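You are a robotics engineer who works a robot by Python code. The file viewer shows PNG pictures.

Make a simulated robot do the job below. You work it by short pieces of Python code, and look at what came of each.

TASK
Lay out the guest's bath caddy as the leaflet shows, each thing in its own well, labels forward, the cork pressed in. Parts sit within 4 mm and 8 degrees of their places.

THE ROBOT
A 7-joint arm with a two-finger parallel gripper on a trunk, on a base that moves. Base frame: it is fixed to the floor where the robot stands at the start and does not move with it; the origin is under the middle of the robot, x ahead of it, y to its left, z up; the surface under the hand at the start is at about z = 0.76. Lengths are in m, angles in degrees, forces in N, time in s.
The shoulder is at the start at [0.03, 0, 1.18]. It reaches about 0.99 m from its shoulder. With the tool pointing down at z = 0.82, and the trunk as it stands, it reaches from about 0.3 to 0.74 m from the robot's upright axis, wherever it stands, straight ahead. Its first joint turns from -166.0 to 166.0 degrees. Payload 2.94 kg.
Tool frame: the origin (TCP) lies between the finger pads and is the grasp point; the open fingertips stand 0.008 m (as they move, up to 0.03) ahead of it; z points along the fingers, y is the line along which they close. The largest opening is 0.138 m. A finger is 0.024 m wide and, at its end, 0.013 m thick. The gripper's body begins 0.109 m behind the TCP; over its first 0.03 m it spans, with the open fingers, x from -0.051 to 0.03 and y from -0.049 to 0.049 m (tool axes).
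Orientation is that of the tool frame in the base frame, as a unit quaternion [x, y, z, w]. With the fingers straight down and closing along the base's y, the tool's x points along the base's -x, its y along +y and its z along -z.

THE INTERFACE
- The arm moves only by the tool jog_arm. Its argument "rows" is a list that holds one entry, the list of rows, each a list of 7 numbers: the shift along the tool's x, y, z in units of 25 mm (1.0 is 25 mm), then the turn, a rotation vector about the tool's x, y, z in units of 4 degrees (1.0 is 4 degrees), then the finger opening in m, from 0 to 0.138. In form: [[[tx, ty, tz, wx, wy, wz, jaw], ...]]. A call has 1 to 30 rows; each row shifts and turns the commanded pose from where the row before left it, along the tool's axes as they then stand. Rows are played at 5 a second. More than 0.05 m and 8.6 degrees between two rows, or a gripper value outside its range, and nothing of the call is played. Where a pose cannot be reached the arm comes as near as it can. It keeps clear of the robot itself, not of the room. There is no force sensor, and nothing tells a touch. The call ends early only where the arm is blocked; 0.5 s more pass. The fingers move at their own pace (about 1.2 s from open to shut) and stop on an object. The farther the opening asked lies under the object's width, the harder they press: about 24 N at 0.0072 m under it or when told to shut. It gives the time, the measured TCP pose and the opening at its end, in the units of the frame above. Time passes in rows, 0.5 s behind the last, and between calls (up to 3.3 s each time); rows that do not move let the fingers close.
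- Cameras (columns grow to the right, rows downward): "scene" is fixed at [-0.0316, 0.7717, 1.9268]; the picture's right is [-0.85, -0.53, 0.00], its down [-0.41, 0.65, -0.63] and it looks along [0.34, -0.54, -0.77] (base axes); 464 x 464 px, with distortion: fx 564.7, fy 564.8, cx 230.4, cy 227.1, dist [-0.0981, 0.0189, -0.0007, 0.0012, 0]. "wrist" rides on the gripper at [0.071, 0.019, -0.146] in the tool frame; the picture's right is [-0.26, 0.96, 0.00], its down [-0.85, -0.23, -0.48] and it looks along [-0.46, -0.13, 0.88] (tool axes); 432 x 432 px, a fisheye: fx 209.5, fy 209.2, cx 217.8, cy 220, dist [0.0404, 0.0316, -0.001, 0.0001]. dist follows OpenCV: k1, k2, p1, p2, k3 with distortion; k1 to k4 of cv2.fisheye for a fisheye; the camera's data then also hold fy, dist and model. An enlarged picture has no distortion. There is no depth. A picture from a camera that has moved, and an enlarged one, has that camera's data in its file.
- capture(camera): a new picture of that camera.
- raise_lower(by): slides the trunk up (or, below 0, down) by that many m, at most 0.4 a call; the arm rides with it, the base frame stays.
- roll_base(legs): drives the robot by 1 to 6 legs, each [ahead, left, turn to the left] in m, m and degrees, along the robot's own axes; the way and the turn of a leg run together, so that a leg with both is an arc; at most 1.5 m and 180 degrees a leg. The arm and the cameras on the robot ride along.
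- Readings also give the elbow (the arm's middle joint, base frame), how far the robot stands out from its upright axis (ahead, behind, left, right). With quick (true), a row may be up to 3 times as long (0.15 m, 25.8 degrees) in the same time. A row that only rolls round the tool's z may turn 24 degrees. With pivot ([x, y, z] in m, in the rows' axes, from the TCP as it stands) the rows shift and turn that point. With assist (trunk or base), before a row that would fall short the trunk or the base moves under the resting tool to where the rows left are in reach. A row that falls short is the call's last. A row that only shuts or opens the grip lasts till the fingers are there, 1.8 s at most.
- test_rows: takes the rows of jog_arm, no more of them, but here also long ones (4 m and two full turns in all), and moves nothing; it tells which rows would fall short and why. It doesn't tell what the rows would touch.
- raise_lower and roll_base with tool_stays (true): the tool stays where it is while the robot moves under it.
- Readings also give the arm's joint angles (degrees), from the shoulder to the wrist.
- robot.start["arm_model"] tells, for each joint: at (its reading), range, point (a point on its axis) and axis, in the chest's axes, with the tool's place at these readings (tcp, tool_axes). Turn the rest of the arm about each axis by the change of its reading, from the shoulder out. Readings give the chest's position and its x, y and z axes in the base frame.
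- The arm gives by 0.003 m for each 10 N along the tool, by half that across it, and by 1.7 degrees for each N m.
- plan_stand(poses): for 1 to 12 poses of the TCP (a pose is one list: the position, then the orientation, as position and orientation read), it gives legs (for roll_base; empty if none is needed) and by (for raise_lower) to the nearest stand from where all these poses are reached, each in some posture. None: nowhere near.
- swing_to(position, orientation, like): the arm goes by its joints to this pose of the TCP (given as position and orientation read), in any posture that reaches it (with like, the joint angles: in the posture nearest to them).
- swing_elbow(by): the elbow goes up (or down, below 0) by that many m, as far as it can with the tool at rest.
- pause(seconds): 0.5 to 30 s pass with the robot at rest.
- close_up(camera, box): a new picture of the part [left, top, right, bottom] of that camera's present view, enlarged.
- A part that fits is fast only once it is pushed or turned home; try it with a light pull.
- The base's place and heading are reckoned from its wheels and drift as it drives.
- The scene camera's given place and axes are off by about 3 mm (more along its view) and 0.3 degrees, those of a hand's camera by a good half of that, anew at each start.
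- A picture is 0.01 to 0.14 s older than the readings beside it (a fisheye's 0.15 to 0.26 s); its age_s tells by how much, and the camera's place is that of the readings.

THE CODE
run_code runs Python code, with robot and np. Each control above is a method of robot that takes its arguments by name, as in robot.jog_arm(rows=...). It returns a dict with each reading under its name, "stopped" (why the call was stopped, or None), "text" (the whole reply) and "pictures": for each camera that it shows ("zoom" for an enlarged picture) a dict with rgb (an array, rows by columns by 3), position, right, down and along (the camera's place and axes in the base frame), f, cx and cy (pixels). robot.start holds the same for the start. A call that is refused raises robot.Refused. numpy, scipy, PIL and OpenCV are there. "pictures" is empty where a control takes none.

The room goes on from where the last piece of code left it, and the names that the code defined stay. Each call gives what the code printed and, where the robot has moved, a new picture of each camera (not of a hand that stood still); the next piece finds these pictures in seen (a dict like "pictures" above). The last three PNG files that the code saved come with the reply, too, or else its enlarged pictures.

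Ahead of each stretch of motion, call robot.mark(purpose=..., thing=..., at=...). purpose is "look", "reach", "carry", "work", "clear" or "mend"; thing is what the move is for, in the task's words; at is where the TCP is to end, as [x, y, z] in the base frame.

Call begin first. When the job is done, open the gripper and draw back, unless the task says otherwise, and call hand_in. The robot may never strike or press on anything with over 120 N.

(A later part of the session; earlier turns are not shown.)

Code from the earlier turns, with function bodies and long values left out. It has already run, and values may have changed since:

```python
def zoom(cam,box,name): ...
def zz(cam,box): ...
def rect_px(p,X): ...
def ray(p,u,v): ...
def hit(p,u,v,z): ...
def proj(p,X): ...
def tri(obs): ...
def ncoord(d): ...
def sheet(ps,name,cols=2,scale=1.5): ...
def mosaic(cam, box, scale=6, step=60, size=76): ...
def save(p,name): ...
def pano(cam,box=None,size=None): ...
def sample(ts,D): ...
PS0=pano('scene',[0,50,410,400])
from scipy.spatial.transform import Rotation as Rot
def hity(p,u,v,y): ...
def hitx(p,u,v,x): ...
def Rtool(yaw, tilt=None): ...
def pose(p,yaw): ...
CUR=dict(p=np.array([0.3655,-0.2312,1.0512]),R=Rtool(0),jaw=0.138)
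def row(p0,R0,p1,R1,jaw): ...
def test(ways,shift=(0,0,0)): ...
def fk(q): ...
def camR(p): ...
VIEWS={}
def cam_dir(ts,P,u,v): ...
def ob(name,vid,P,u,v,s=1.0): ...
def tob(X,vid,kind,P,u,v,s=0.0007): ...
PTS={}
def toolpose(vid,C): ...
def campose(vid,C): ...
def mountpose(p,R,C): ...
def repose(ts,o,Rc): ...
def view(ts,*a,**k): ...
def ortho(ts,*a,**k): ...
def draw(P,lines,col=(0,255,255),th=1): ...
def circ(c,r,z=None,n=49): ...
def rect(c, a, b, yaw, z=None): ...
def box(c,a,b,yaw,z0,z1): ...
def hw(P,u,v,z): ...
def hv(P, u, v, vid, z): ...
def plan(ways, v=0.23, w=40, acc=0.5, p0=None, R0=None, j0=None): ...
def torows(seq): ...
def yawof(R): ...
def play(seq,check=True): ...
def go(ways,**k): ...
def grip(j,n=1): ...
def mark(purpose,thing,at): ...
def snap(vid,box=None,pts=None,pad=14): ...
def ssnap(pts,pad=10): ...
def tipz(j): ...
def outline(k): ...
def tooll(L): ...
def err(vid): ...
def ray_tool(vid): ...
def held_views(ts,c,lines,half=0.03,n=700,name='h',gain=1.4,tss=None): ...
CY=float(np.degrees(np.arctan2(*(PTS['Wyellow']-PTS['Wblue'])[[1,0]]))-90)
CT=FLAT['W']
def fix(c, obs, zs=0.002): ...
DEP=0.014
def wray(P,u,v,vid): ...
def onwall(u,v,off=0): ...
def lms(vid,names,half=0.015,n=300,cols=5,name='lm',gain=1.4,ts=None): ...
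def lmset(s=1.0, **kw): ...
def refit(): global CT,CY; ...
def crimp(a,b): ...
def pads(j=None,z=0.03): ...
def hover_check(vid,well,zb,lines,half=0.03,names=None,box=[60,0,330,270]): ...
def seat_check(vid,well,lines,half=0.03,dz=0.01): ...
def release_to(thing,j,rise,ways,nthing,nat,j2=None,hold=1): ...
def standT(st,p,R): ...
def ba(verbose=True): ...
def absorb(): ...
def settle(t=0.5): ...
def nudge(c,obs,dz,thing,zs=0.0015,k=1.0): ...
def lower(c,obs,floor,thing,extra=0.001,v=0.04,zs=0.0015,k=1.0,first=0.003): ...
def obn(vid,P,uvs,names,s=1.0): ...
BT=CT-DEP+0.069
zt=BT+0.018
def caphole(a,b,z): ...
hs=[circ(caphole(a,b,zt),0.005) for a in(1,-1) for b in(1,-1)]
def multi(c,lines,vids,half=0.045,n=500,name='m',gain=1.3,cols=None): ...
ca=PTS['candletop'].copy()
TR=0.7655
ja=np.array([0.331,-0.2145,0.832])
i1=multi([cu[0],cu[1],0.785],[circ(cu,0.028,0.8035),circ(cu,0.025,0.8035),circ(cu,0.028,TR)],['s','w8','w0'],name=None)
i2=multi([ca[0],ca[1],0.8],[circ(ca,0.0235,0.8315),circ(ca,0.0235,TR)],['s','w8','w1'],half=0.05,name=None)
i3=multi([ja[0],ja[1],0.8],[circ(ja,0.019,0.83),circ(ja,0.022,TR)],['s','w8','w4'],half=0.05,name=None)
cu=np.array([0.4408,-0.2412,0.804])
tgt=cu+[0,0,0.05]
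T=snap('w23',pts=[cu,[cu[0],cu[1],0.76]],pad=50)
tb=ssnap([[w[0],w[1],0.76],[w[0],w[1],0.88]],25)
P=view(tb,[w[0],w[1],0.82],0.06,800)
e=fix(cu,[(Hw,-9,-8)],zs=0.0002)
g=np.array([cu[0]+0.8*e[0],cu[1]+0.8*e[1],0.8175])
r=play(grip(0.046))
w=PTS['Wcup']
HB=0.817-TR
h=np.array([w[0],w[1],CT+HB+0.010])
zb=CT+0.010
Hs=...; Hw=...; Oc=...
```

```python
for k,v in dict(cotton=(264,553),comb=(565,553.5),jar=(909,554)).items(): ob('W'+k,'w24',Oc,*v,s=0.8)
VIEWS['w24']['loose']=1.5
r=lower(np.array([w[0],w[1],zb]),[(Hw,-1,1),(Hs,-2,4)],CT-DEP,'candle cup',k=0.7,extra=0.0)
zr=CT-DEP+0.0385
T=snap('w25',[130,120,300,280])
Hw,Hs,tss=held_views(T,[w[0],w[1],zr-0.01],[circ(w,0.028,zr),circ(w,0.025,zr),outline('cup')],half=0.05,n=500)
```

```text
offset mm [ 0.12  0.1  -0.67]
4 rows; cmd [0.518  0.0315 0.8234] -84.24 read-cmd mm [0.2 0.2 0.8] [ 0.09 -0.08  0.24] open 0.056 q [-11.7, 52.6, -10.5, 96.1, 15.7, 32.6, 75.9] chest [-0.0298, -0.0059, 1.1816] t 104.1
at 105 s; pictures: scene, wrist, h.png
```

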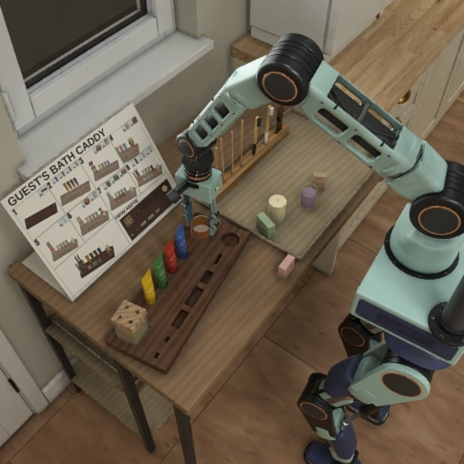

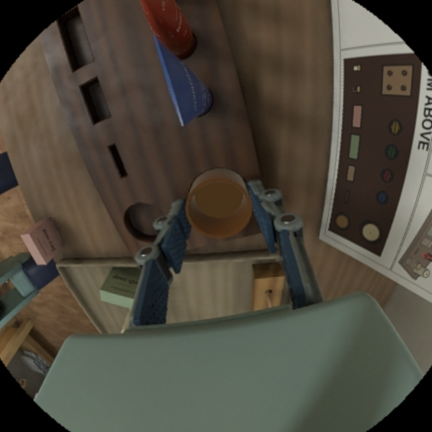

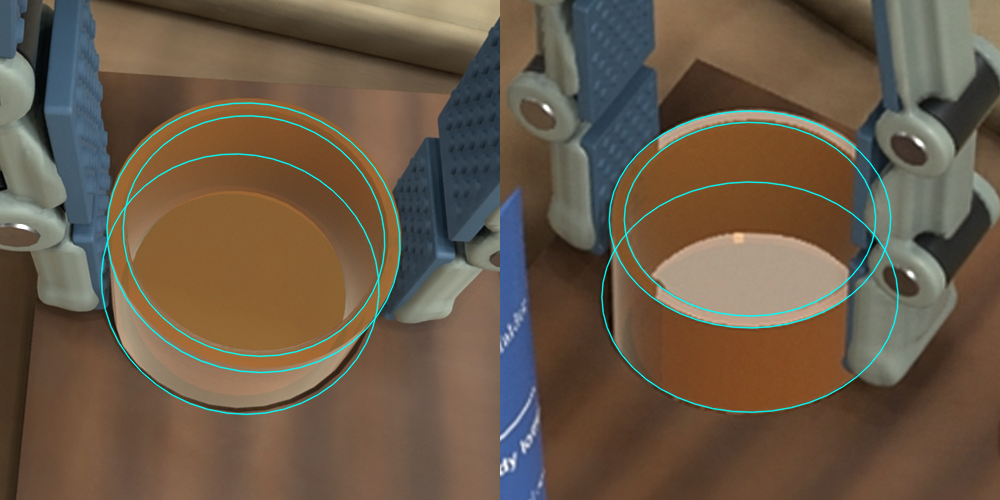

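```python
ca=PTS['candletop'].copy();ca[2]=0.831;tgt=ca+[0,0,0.055]
r=release_to('candle cup',0.07,0.075,[([ca[0]+0.01,ca[1]+0.012,0.915],CY-90,0.07,0.04),(tgt,CY-90,0.07)],'candle',ca+[0,0,0.006]);settle()
T=snap('w26',pts=[ca,[ca[0],ca[1],0.76]],pad=45)
Hw,Hs,tss=held_views(T,ca,[circ(ca,0.0232),circ(ca,0.0232,TR),[PTS['wick']]]+pads(z=0.028),half=0.05,n=600,gain=1.1)
tb=ssnap([[w[0],w[1],0.76],[w[0],w[1],0.83]],22);P=view(tb,[w[0],w[1],0.8],0.04,600);P['rgb']=np.clip(P['rgb']*1.3,0,255).astype('u1');draw(P,[circ(w,0.028,zr),circ(w,0.025,zr),outline('cup')]);save(P,'bo')
```

```text
1 rows; cmd [0.518  0.0315 0.8234] -84.24 read-cmd mm [-1.  -2.4 -0.2] [ 0.09 -0.08  0.24] open 0.0701 q [-11.7, 52.7, -10.4, 96.1, 15.7, 32.5, 75.9] chest [-0.0296, -0.0059, 1.1815] t 105.2
9 rows; cmd [ 0.3818 -0.1252  0.886 ] -84.24 read-cmd mm [ 0.9 -2.2 -1.2] [ 0.26 -0.23  0.24] open 0.0701 q [8.3, 34.0, -11.0, 122.5, 15.4, 24.7, 52.4] chest [-0.0296, -0.006, 1.1815] t 107.4
at 108 s; pictures: scene, wrist, h.png, bo.png
```

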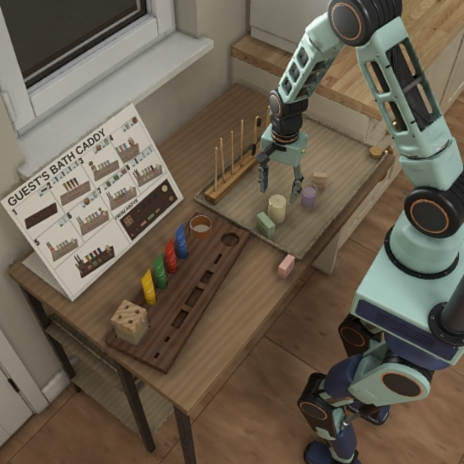

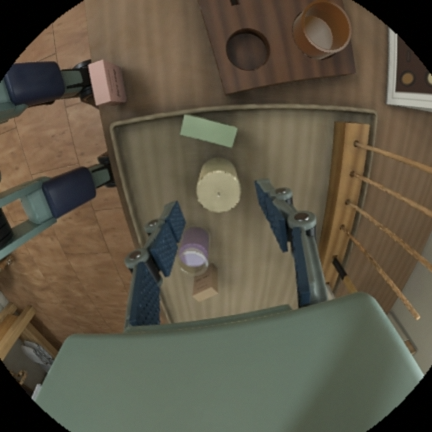

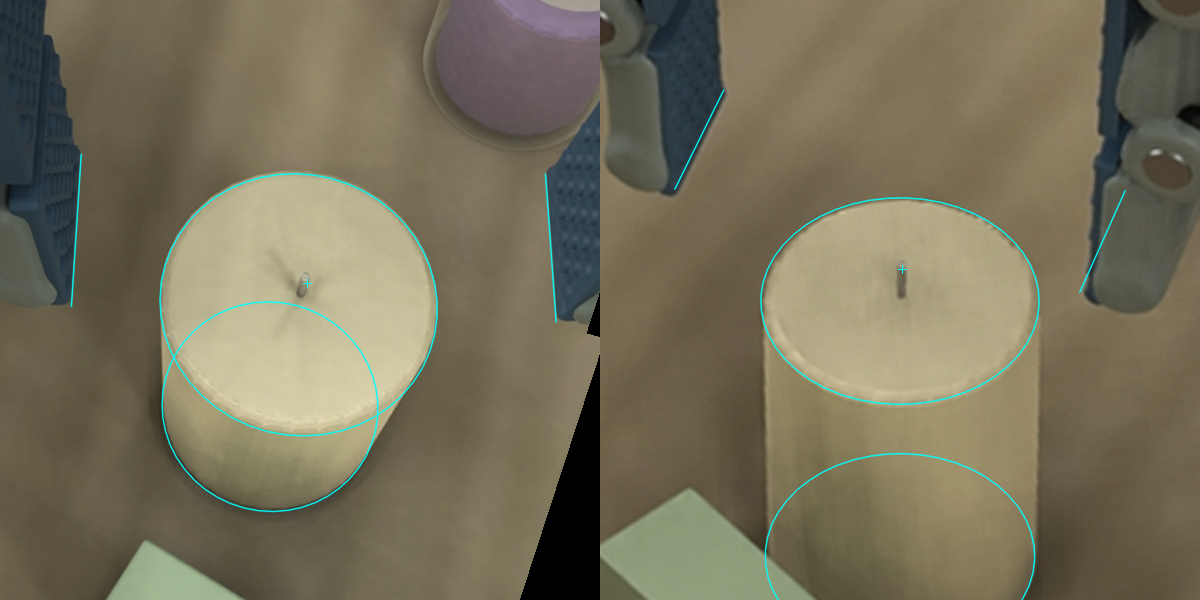

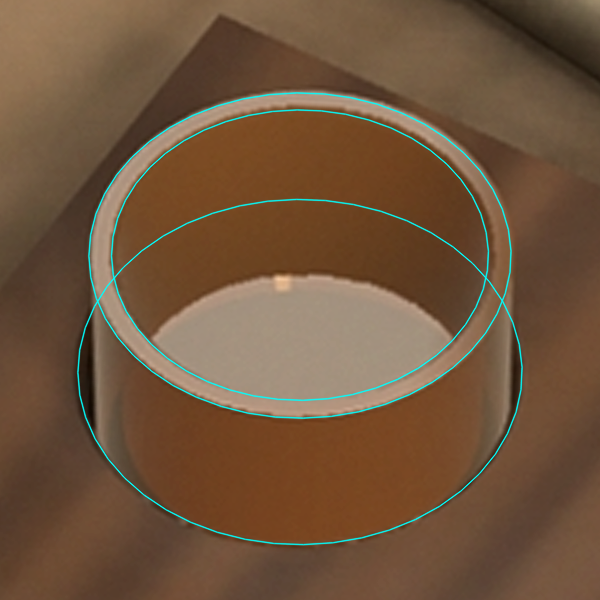

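```python
ob('wick','w26',Hw,305,277);VIEWS['w26']['loose']=1.5
for z in (0.774,0.775,0.776,0.777,0.778): print(z,np.linalg.norm((hit(P,300,275,z)-w)[:2]))
g=np.array([ca[0],ca[1],0.838])
mark('reach','candle',g)
r=go([(g,None,0.064,0,0.08)]);settle()
r=play(grip(0.037))
assert 0.042<r['opening']<0.05
HB=0.837-TR;h=np.array([w[0],w[1],zr+HB+0.008])
mark('carry','candle',[w[0],w[1],0.776+HB])
go([(g+[0,0,0.085],None,None,0.03),([h[0],h[1],0.925],None,None,0.025),(h,None,None,0,0.1)]);settle(1.0)
zb=zr+0.008
T=snap('w27',[100,60,300,280])
Hw,Hs,tss=held_views(T,[w[0],w[1],zb+0.015],[circ(w,0.0232,zb),circ(w,0.0232,zb+0.0655),circ(w,0.028,zr),outline('cup'),outline('comb')],half=0.055,gain=1.1)
```

```text
0.774 0.025670860717339032
0.775 0.024846365416099237
0.776 0.024021870310976957
0.777 0.023197375422883148
0.778 0.02237288077581211
4 rows; cmd [ 0.3818 -0.1252  0.838 ] -84.24 read-cmd mm [ 2.7 -3.1 -0.9] [ 0.09 -0.08  0.24] open 0.0638 q [10.5, 41.3, -8.3, 120.8, 17.3, 19.0, 50.8] chest [-0.0295, -0.0059, 1.1815] t 109.0
1 rows; cmd [ 0.3818 -0.1252  0.838 ] -84.24 read-cmd mm [ 2.4 -3.   0.1] [ 0.09 -0.08  0.24] open 0.0455 q [10.5, 41.2, -8.3, 120.9, 17.3, 19.0, 50.8] chest [-0.0297, -0.0059, 1.1815] t 110.2
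10 rows; cmd [0.5181 0.0315 0.8892] -84.24 read-cmd mm [ 1.  -1.9 -1.6] [ 0.08 -0.08  0.16] open 0.0455 q [-12.7, 45.2, -12.0, 97.4, 13.8, 38.8, 77.4] chest [-0.0296, -0.0059, 1.1813] t 112.7
at 114 s; pictures: scene, wrist, h.png
```

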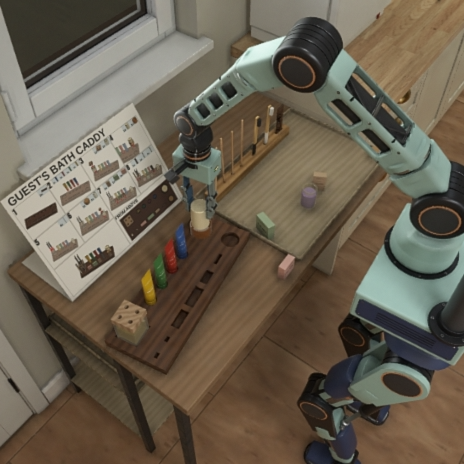

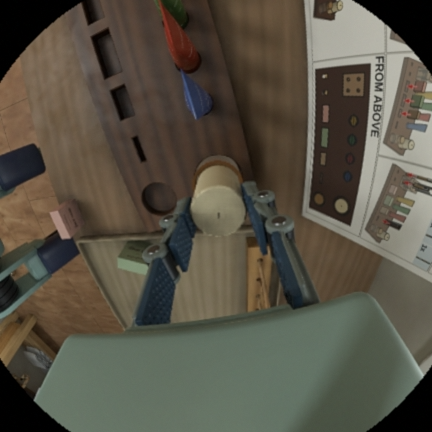

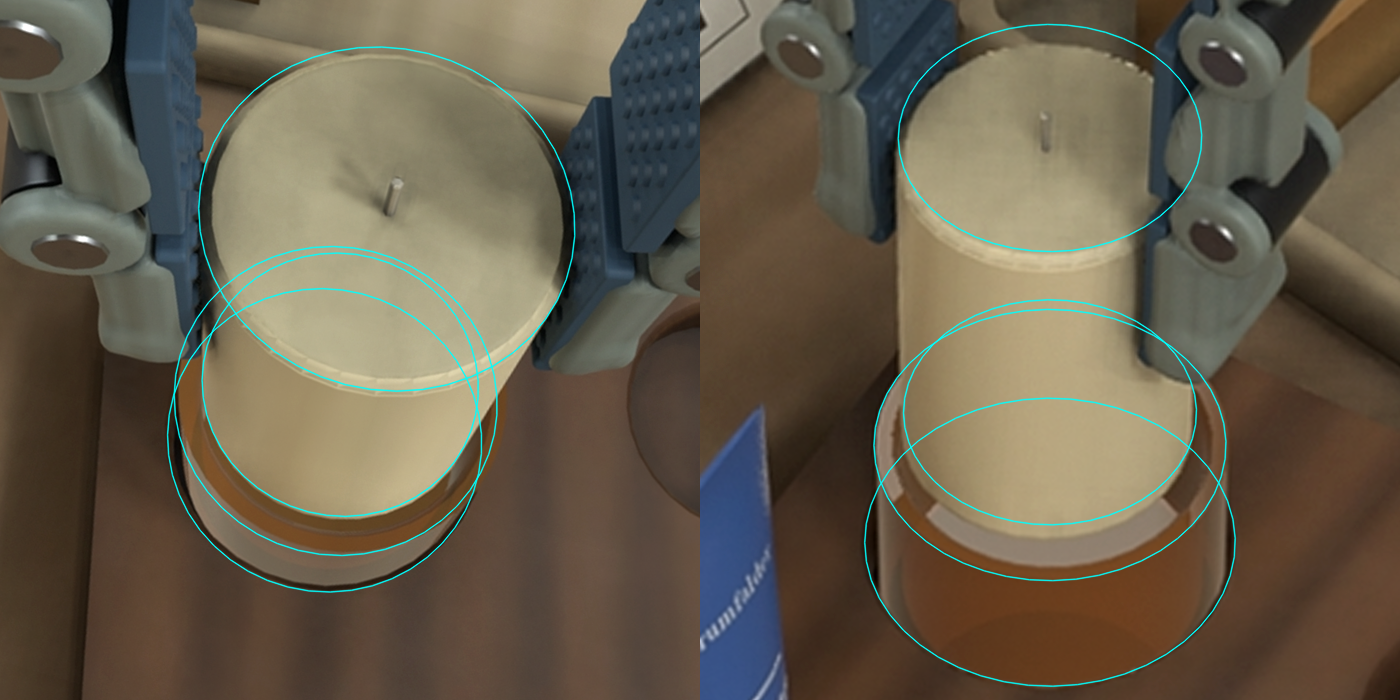

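```python
r=lower(np.array([w[0],w[1],zb]),[(Hw,0,4),(Hs,-3,14)],0.775,'candle',k=0.7,extra=0.0005,zs=0.003)
T=snap('w28',[130,120,300,280])
Hw,Hs,tss=held_views(T,[w[0],w[1],0.82],[circ(w,0.0232,0.775+0.065),circ(w,0.028,zr),outline('cup')],half=0.05,n=500,gain=1.1)
refit()
for i in (1,2,3,4):
    t,hh=PTS['reedtop%d'%i],PTS['hole%d'%i];d=t-hh;print(i,t,hh,np.degrees(np.arctan2(d[:2],d[2])))
ims=[]
for i in (1,4):
    t,hh=PTS['reedtop%d'%i],PTS['hole%d'%i]
    ims+=multi(t,[circ(t,0.0025)],['s','w4'],half=0.008,n=300,name=None)+multi(hh,[circ(hh,0.0043)],['w0','w4'],half=0.008,n=300,name=None)
sheet(ims,'m',4,1)
```

```text
offset mm [-0.03  0.19 -2.83]
6 rows; cmd [0.5181 0.0314 0.8488] -84.24 read-cmd mm [ 0.7 -1.9  2. ] [ 0.09 -0.08  0.24] open 0.0455 q [-12.0, 49.6, -11.0, 96.4, 14.7, 35.3, 76.6] chest [-0.0312, -0.0059, 1.1802] t 115.1
cost 61.0 scene [-1.0729  1.5179 -1.3684] [-0.1155  0.3045  0.0012] mount [1.9871 0.1577 0.8546] [0.0007 0.0524 0.1287]
stand 1 [-0.0579  0.0011 -0.0329] [0.0012 0.0267 0.005 ]
stand 2 [-0.3826  0.2428  0.1788] [ 0.0049  0.0125 -0.0245]
w23 [-0.86 -0.34  0.17] [-0.01  0.02 -0.  ]
w24 [-0.02  0.51 -0.16] [ 0.01 -0.01 -0.02]
w26 [ 0.07  0.56 -0.22] [ 0.01 -0.    0.  ]
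CY 5.764871889081462 CT 0.7852329627955247
1 [ 0.5524 -0.0981  0.9534] [ 0.559  -0.0986  0.792 ] [-2.3388  0.154 ]
2 [ 0.5614 -0.1336  0.9534] [ 0.5558 -0.1384  0.792 ] [1.9547 1.7095]
3 [ 0.5523 -0.1712  0.9539] [ 0.5525 -0.1782  0.792 ] [-0.0609  2.4706]
4 [ 0.5535 -0.224   0.9537] [ 0.5491 -0.2181  0.792 ] [ 1.559  -2.0775]
at 116 s; pictures: scene, wrist, h.png, m.png
```

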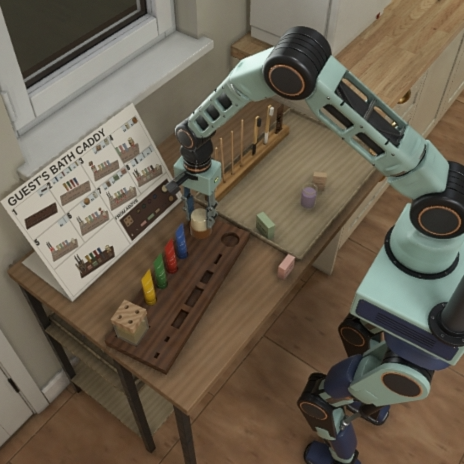

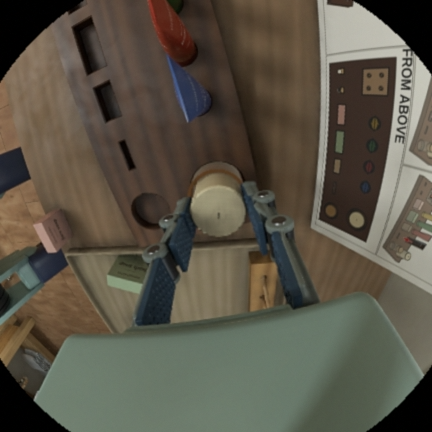

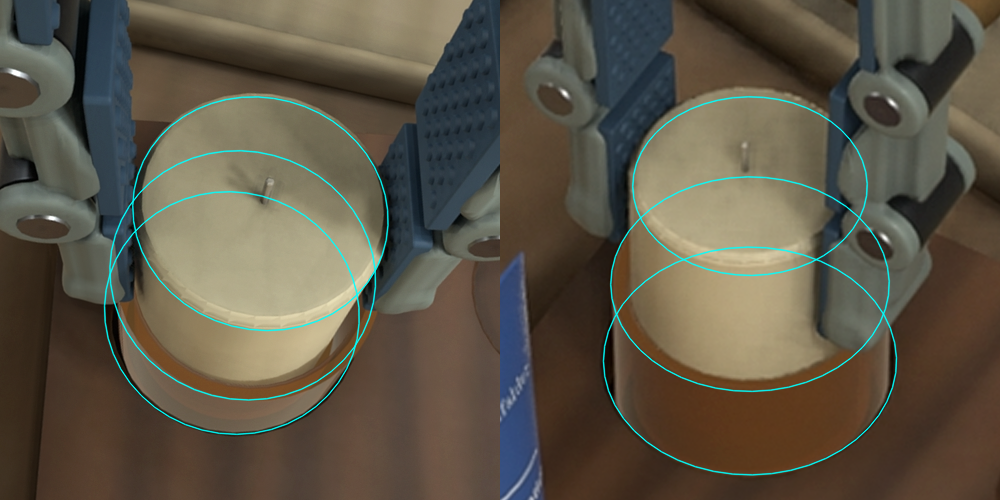

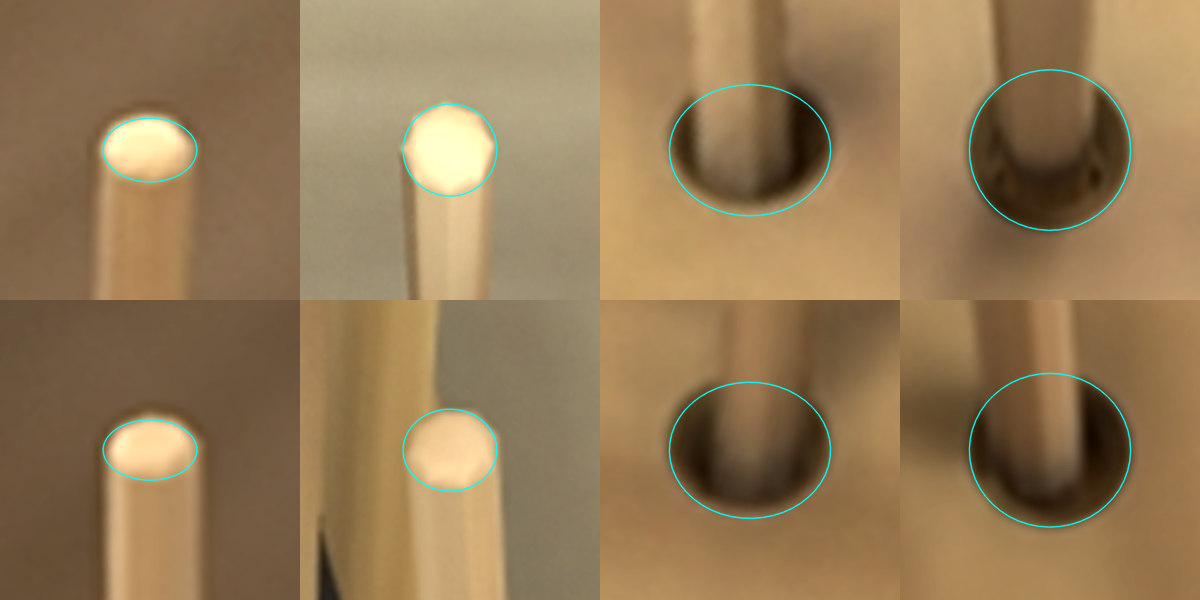

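```python
def reed_axis(i):
    t,hh=PTS['reedtop%d'%i],PTS['hole%d'%i];d=t-hh;d[:2]*=0.93;return t.copy(),d/np.linalg.norm(d)
def Rlean(a,yaw):
    v=np.cross([0,0,1],a);return Rot.from_rotvec(v/max(np.linalg.norm(v),1e-9)*np.arccos(a[2]))*Rtool(yaw)
t,a=reed_axis(1);Rr=Rlean(a,CY-90);tgt=t+a*0.045
r=release_to('candle',0.06,0.125,[(t+a*0.07+[0,0.01,0],Rr,0.03,0.03),(tgt,Rr,0.03)],'reed',t+a*0.008);settle()
def reed_look(vid,t,a,L=0.16):
    T=snap(vid,pts=[t,t-a*L],pad=25)
    return held_views(T,t-a*0.01,[[t,t-a*L],circ(t,0.0025),circ(t-a*L,0.0025)]+pads(),half=0.05,n=700,gain=1.1)
Hw,Hs,tss=reed_look('w29',t,a)
```

```text
1 rows; cmd [0.5178 0.0316 0.849 ] -84.27 read-cmd mm [ 1.3 -2.8 -0.7] [ 0.16 -0.    0.27] open 0.0601 q [-11.9, 49.8, -10.9, 96.5, 14.8, 35.1, 76.5] chest [-0.0307, -0.0059, 1.18] t 116.2
9 rows; cmd [ 0.5507 -0.098   0.9984] -84.24 read-cmd mm [ 0.7 -4.  -1. ] [ 0.17 -0.01  0.24] open 0.0297 q [-0.8, 38.4, -15.6, 88.3, 12.6, 52.9, 65.1] chest [-0.0307, -0.0057, 1.1813] t 118.5
at 119 s; pictures: scene, wrist, h.png
```

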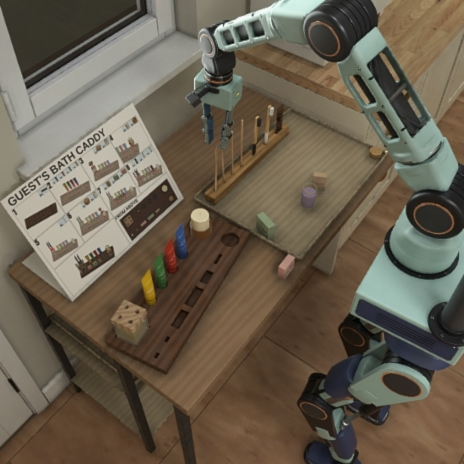

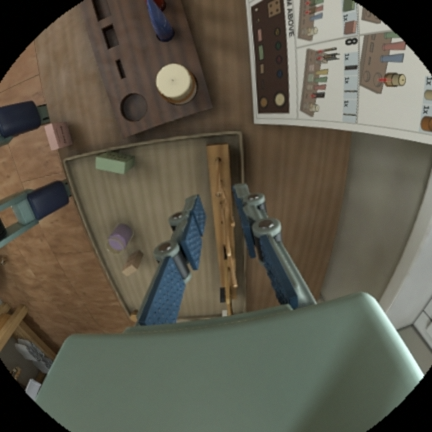

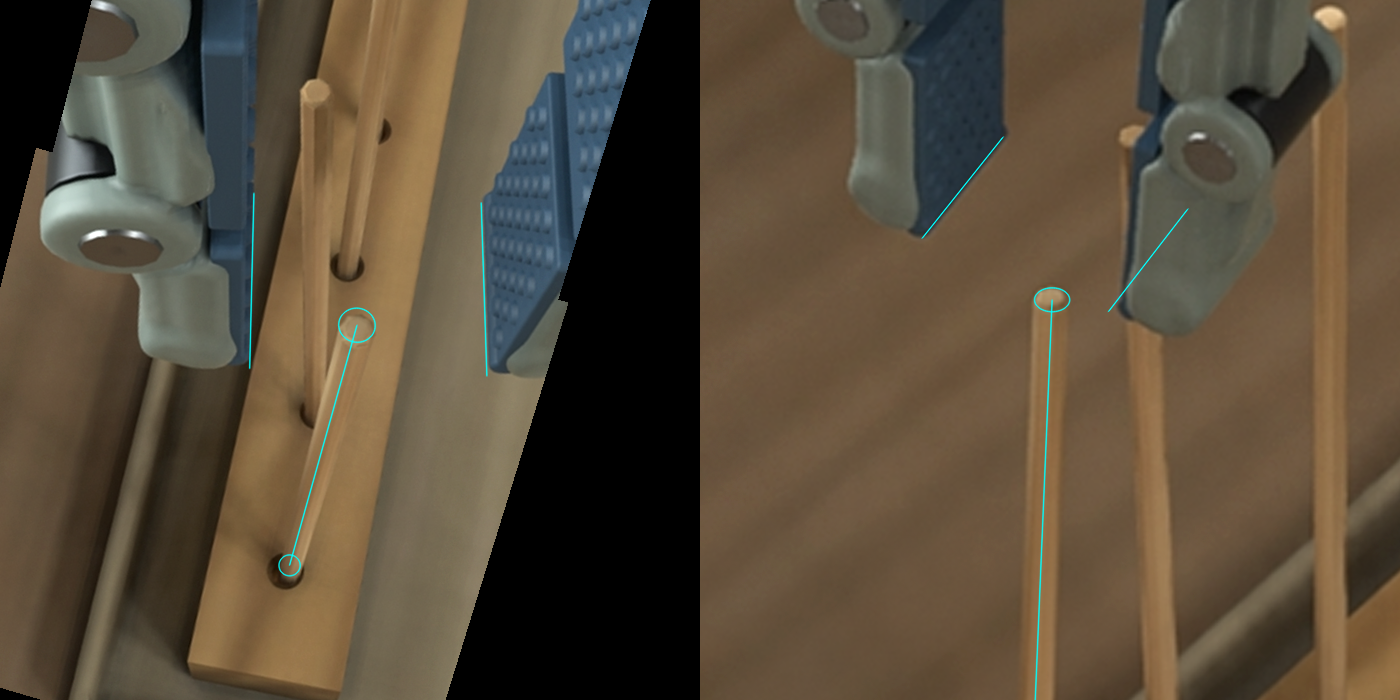

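```python
obn('w29',Hw,[(356,327),(315,93)],['reedtop1','reedtop2'],0.8);obn('w29',Hw,[(285,571),(347,266)],['hole1','hole2','hole3']);VIEWS['w29']['loose']=1.5
wd=PTS['Wdiff'];ZT=CT-DEP+0.069+0.018
def caphole(a,b,z=None): 
    wd=PTS['Wdiff'];return np.array([wd[0],wd[1],ZT if z is None else z])+Rot.from_euler('z',CY,degrees=True).apply([a*0.014,b*0.014,0])
RL=0.186
def reed_carry(t,a,e,hole,vid):
    g=t+a*0.008+e*[1,1,0]
    mark('reach','reed',g)
    go([(g,None,0.022,0,0.07)]);settle()
    r=play(grip(0.0));assert 0.001<r['opening']<0.008
    hc=caphole(*hole);h=hc+[0,0,0.011+RL+0.008]
    mark('carry','reed',[hc[0],hc[1],0.969])
    via=hc+Rot.from_euler('z',CY,degrees=True).apply([0,-0.05,0]);via[2]=1.103
    go([(g+a*0.05,None,None,0.01,0.12),([g[0]-0.004,g[1]+0.006,1.108],CY-90,None,0.035),(via,CY-90,None,0.03),([hc[0],hc[1],1.095],None,None,0.02),(h,None,None,0,0.08)]);settle(1.0)
    return reed_hover(vid,hc,h[2]-0.008-RL)
def reed_hover(vid,hc,zb,half=0.028):
    c=np.array([hc[0],hc[1],zb]);T=snap(vid,pts=[c,c+[0,0,0.1]],pad=35)
    hs=[circ(caphole(a,b),0.005) for a in(1,-1) for b in(1,-1)]
    return (c,)+held_views(T,c,hs+[circ(c,0.0025),[c,c+[0,0,0.05]]],half=half,gain=1.15)
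c,Hw,Hs,tss=reed_carry(t,a,np.zeros(3),(1,1),'w30')
```

```text
4 rows; cmd [ 0.5521 -0.0981  0.9614] -84.24 read-cmd mm [ 2.2 -2.7 -1.5] [0.08 0.06 0.24] open 0.0218 q [-0.4, 41.9, -14.8, 88.9, 13.6, 48.9, 64.5] chest [-0.0306, -0.0056, 1.1813] t 120.2
1 rows; cmd [ 0.5521 -0.0981  0.9614] -84.24 read-cmd mm [ 2.1 -2.8 -1.2] [ 0.01 -0.02  0.24] open 0.0047 q [-0.4, 41.8, -14.9, 88.9, 13.6, 48.8, 64.5] chest [-0.0307, -0.0056, 1.1813] t 121.8
18 rows; cmd [0.4957 0.3759 1.0632] -84.24 read-cmd mm [-0.5 -3.7 -0.3] [ 0.41 -0.06  0.24] open 0.0047 q [-42.6, 45.2, -10.1, 63.4, 8.0, 71.7, 116.9] chest [-0.0306, -0.0056, 1.1813] t 125.9
at 127 s; pictures: scene, wrist, h.png
```

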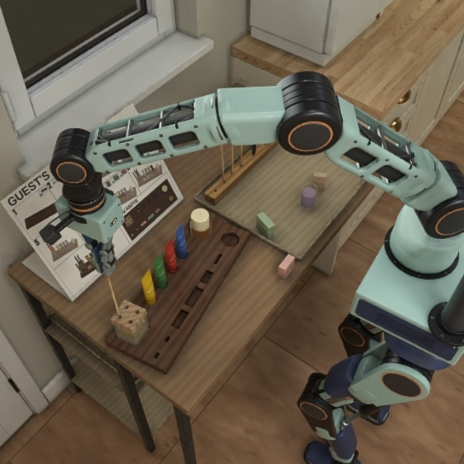

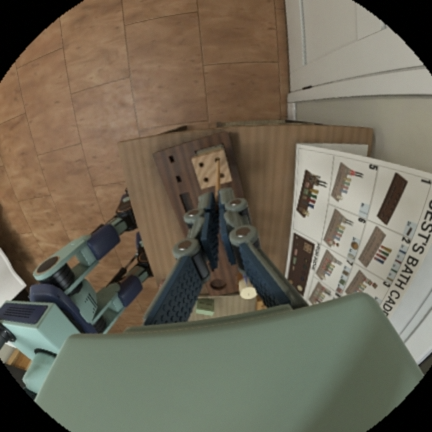

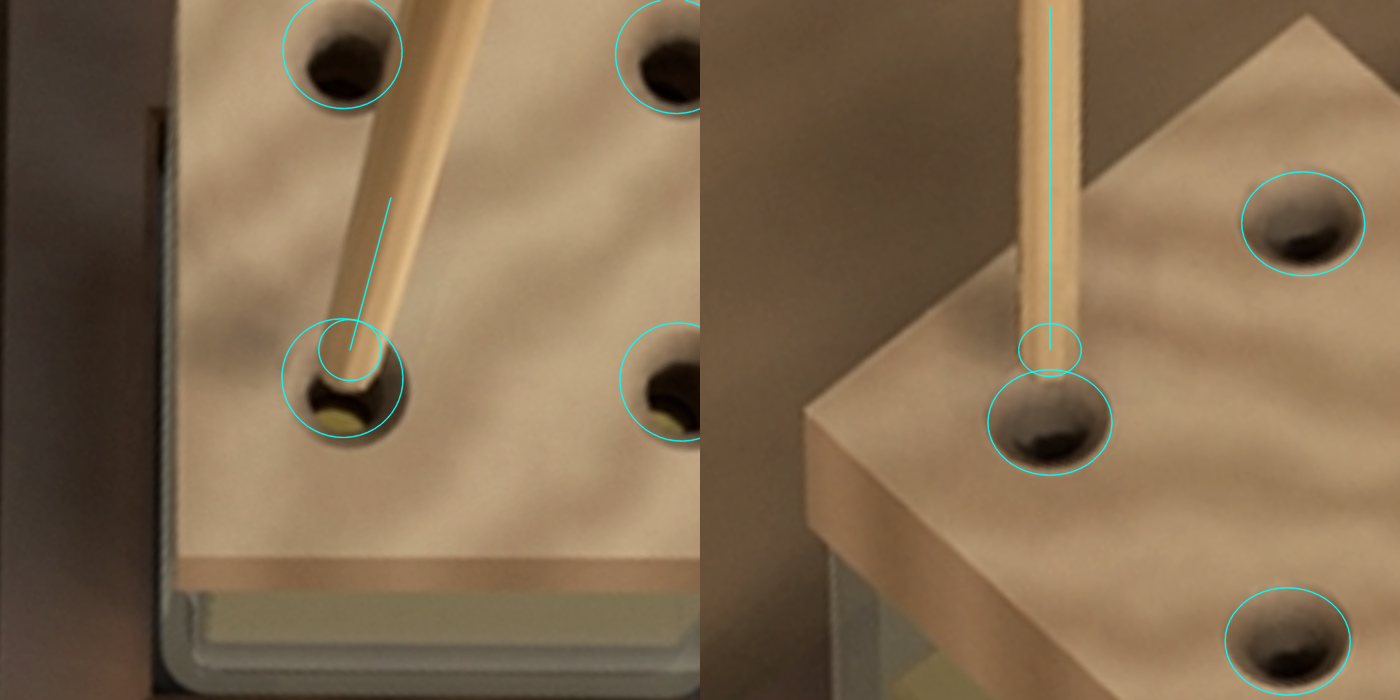

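```python
def reed_in(c,obs,vid,k=0.7):
    e=fix(c,obs,0.001);drop=c[2]+e[2]-0.7772
    p=CUR['p']-[k*e[0],k*e[1],0];p2=p-[0,0,drop];mark('carry','reed',p2)
    go([(p-[0,0,0.004],None,None,0.002,0.02),(p-[0,0,0.024],None,None,0,0.035),(p2,None,None,0,0.07)]);settle()
    cc_=np.array([c[0],c[1],0.89]);T=snap(vid,pts=[CUR['p'],[c[0],c[1],0.8]],pad=40)
    hs=[circ(caphole(a,b),0.005) for a in(1,-1) for b in(1,-1)]
    top=np.array([c[0],c[1],0.7772+RL])
    return held_views(T,cc_,hs+[circ(top,0.0025)]+pads(),half=0.075,n=700,gain=1.15)
_=reed_in(c,[(Hw,-2,1),(Hs,0,3)],'w31')
```

```text
offset mm [ 0.07  0.01 -0.41]
10 rows; cmd [0.4956 0.3759 0.9716] -84.24 read-cmd mm [-1.7 -1.6  3.3] [ 0.09 -0.24  0.24] open 0.0047 q [-43.0, 50.8, -9.7, 68.0, 8.6, 61.5, 116.7] chest [-0.0309, -0.0071, 1.1807] t 129.1
at 130 s; pictures: scene, wrist, h.png
```

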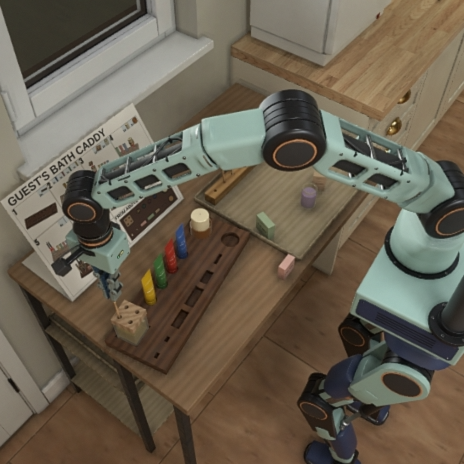

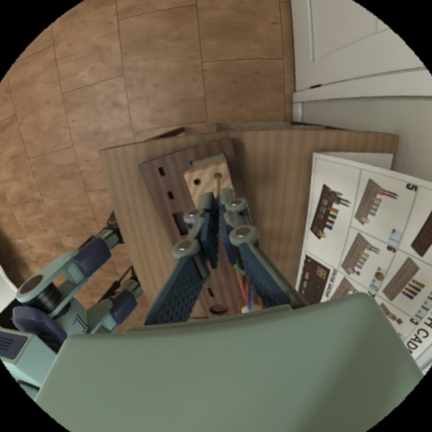

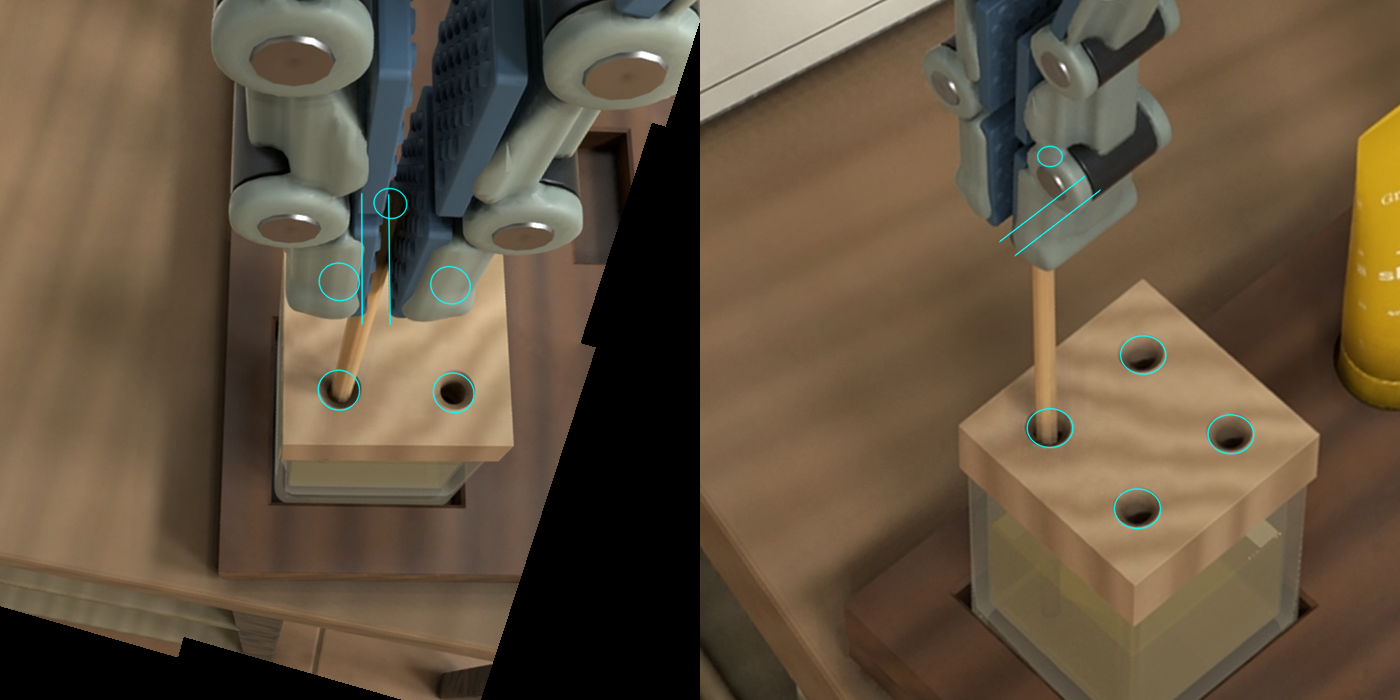

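```python
def reed_next(i,vid,j=0.014):
    t,a=reed_axis(i);Rr=Rlean(a,CY-90);tgt=t+a*0.045
    release_to('reed',j,0.065,[(t+a*0.075+[0,0.012,0],Rr,0.028,0.03),(tgt,Rr,0.028)],'reed',t+a*0.008);settle()
    out=reed_look(vid,t,a)
    wd=PTS['Wdiff'];tb=ssnap([[wd[0],wd[1],0.77],[wd[0],wd[1],0.98]],22);P=view(tb,[wd[0],wd[1],0.89],0.075,800);P['rgb']=np.clip(P['rgb']*1.3,0,255).astype('u1')
    draw(P,[circ(caphole(a_,b_),0.005) for a_ in(1,-1) for b_ in(1,-1)]+[[caphole(a_,b_,0.966)] for a_ in(1,-1) for b_ in(1,-1)]);save(P,'bo')
    return (t,a,P)+out
t,a,Pd,Hw,Hs,tss=reed_next(2,'w32')
```

```text
1 rows; cmd [0.4956 0.3759 0.9716] -84.24 read-cmd mm [-0.9 -0.7 -0.5] [ 0.09 -0.24  0.24] open 0.0138 q [-43.0, 50.9, -9.7, 68.4, 8.6, 61.0, 116.7] chest [-0.0303, -0.0056, 1.1817] t 130.4
15 rows; cmd [ 0.5628 -0.1323  0.9984] -84.21 read-cmd mm [ 1.1 -1.1 -3.7] [ 0.37 -0.09  0.39] open 0.0281 q [2.4, 43.7, -15.2, 79.0, 10.3, 60.1, 64.8] chest [-0.0304, -0.0056, 1.1817] t 133.9
at 134 s; pictures: scene, wrist, h.png, bo.png
```

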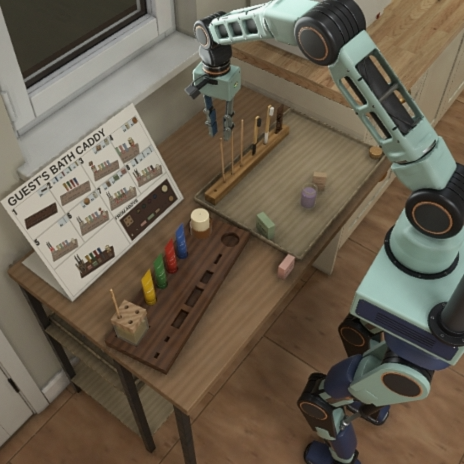

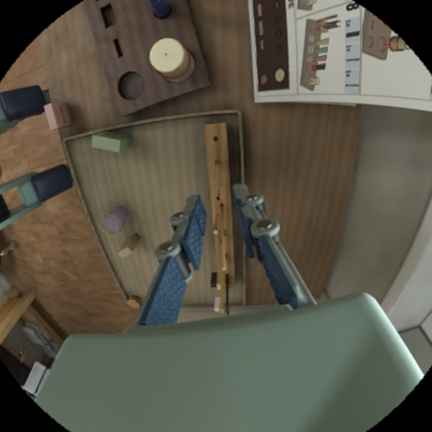

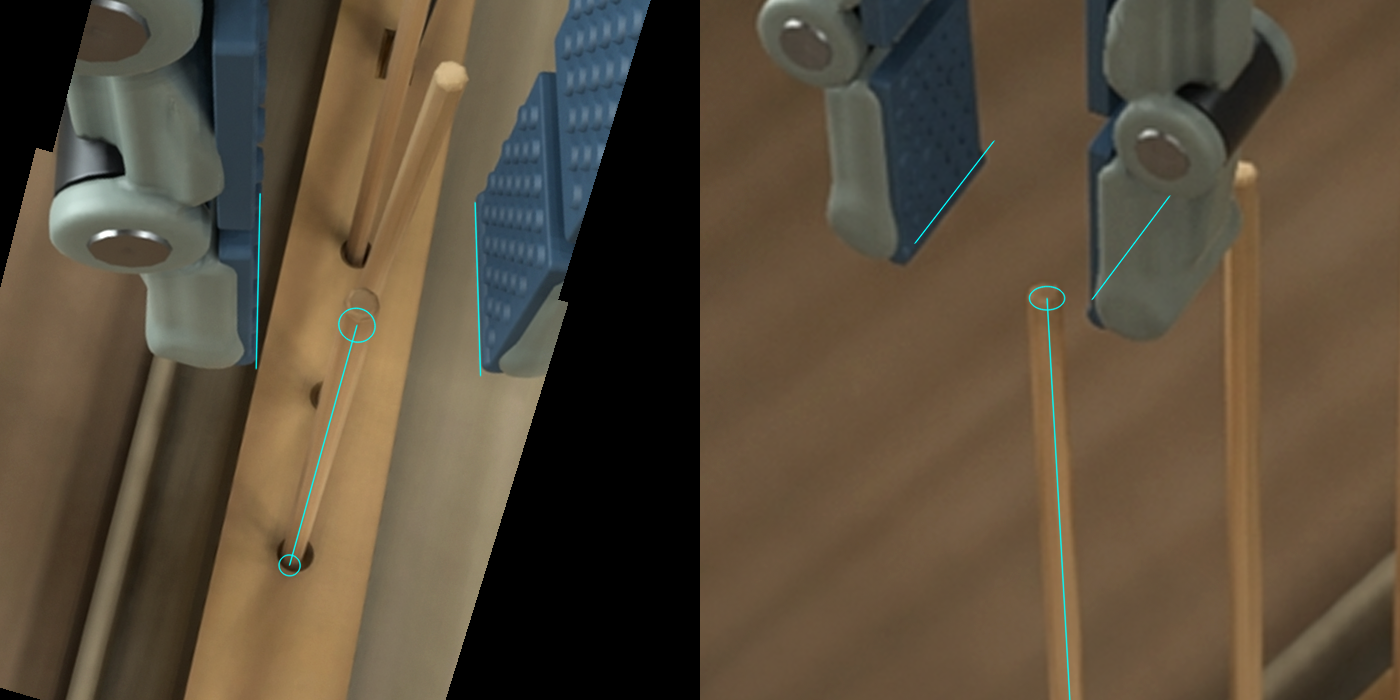

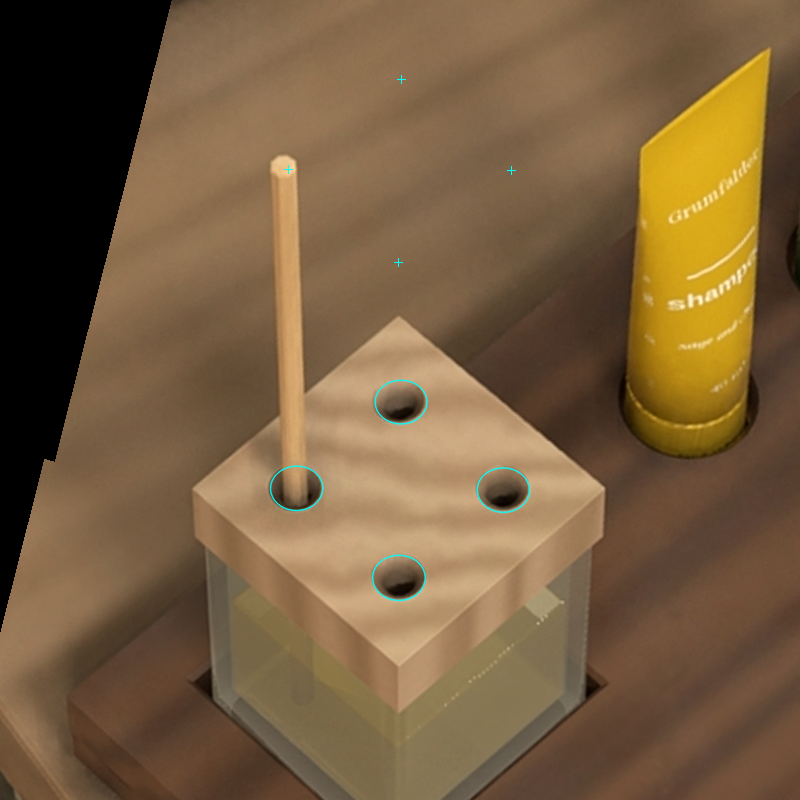

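```python
obn('w32',Hw,[(362,305),(450,75)],['reedtop2','reedtop3'],0.8);obn('w32',Hw,[(295,554),(356,253)],['hole2','hole3','hole4']);VIEWS['w32']['loose']=2
e=fix(t,[(Hw,5,-20)],zs=0.0002)
c,Hw,Hs,tss=reed_carry(t,a,e*0.55,(1,-1),'w33')
```

```text
offset mm [-0.4  -3.06  0.  ]
4 rows; cmd [ 0.5614 -0.135   0.9614] -84.21 read-cmd mm [ 2.2 -2.5 -2.4] [ 0.38 -0.09  0.55] open 0.0221 q [3.7, 46.2, -13.5, 80.5, 9.8, 55.9, 64.9] chest [-0.0303, -0.0056, 1.1815] t 135.6
1 rows; cmd [ 0.5614 -0.135   0.9614] -84.21 read-cmd mm [ 2.4 -2.4 -2. ] [ 0.38 -0.09  0.55] open 0.0049 q [3.6, 46.2, -13.5, 80.5, 9.8, 55.9, 64.9] chest [-0.0303, -0.0056, 1.1815] t 136.8
18 rows; cmd [0.4985 0.3481 1.0632] -84.24 read-cmd mm [-0.1 -3.3  1. ] [ 0.25 -0.07  0.56] open 0.0049 q [-39.6, 42.6, -8.1, 67.8, 6.0, 69.8, 115.3] chest [-0.0304, -0.0056, 1.1815] t 140.9
at 142 s; pictures: scene, wrist, h.png
```

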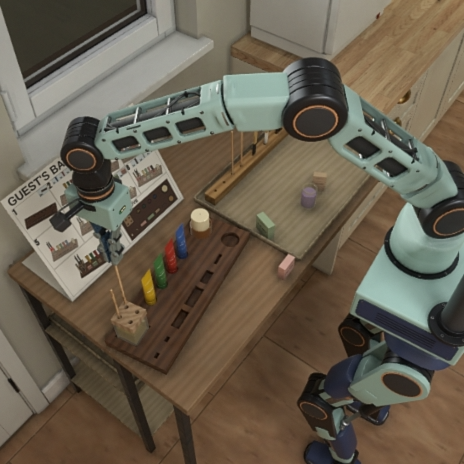

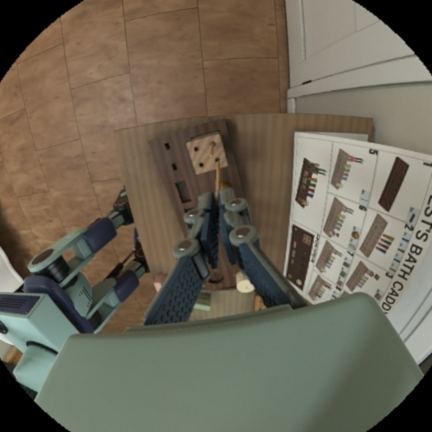

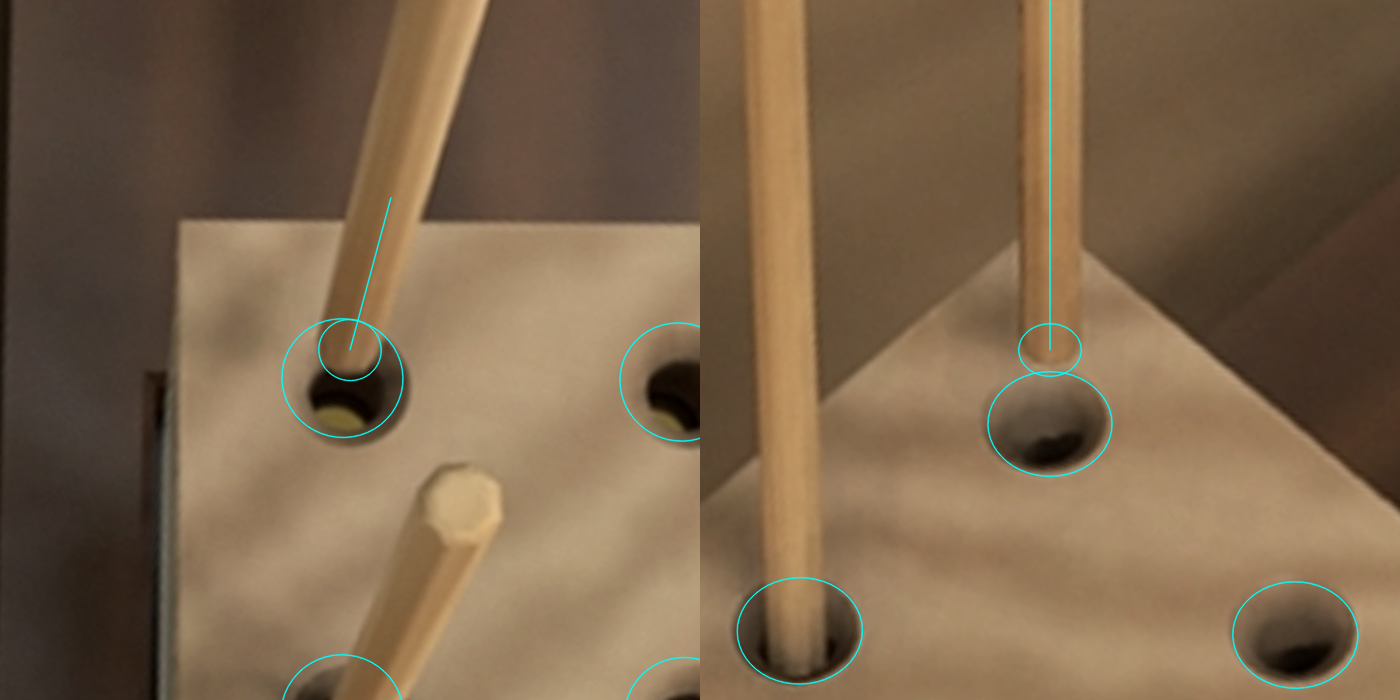

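```python
def reed_in(c,obs,vid,k=0.7):
    e=fix(c,obs,0.001);drop=c[2]+e[2]-0.7792
    p=CUR['p']-[k*e[0],k*e[1],0];p2=p-[0,0,drop];mark('carry','reed',p2)
    go([(p-[0,0,0.004],None,None,0.002,0.02),(p-[0,0,0.024],None,None,0,0.035),(p2,None,None,0,0.07)]);settle()
    cc_=np.array([c[0],c[1],0.89]);T=snap(vid,pts=[CUR['p'],[c[0],c[1],0.8]],pad=40)
    hs=[circ(caphole(a,b),0.005) for a in(1,-1) for b in(1,-1)]
    return held_views(T,cc_,hs+pads(),half=0.075,n=550,gain=1.15)
_=reed_in(c,[(Hw,-8,-17),(Hs,0,-8)],'w34')
```

```text
offset mm [ 0.81 -1.04 -0.41]
10 rows; cmd [0.4979 0.3488 0.9736] -84.24 read-cmd mm [-2.  -3.4  1.4] [ 0.33 -0.15  0.56] open 0.0049 q [-39.8, 48.0, -7.7, 73.3, 6.8, 58.9, 114.8] chest [-0.0304, -0.0057, 1.1815] t 144.3
at 145 s; pictures: scene, wrist, h.png
```

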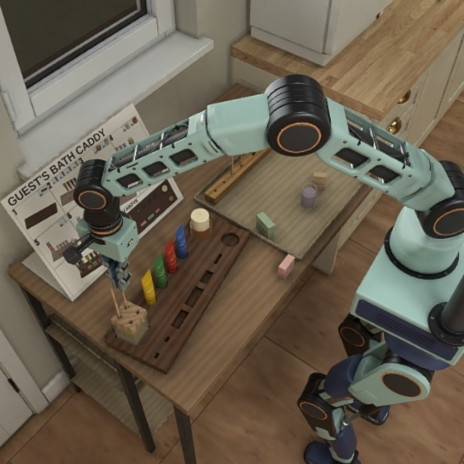

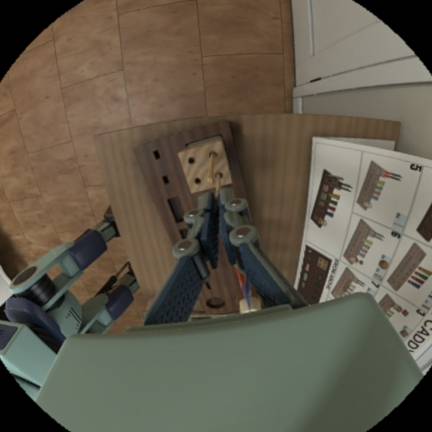

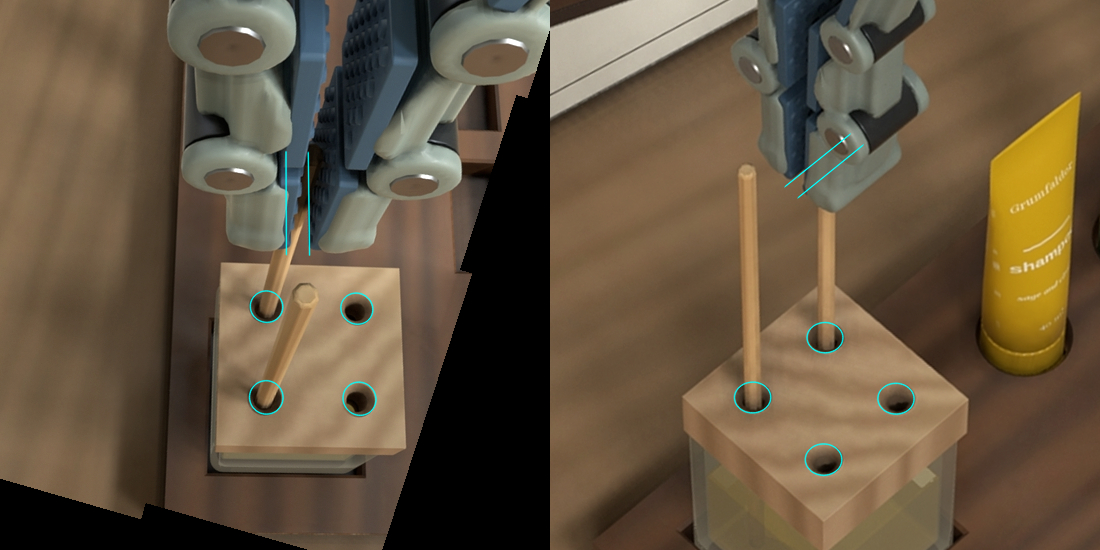

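```python
t,a,Pd,Hw,Hs,tss=reed_next(3,'w35')
```

```text
1 rows; cmd [0.4979 0.3488 0.9736] -84.24 read-cmd mm [-2.  -3.5  1.4] [ 0.25 -0.07  0.56] open 0.014 q [-39.8, 48.0, -7.7, 73.3, 6.9, 59.0, 114.8] chest [-0.0303, -0.0056, 1.1815] t 145.6
16 rows; cmd [ 0.5523 -0.1694  0.9989] -84.23 read-cmd mm [ 2.3 -1.9  0.4] [ 0.29 -0.28  0.24] open 0.0279 q [7.1, 41.7, -13.3, 81.5, 8.3, 57.0, 62.4] chest [-0.0303, -0.0056, 1.1821] t 149.2
at 150 s; pictures: scene, wrist, h.png, bo.png
```

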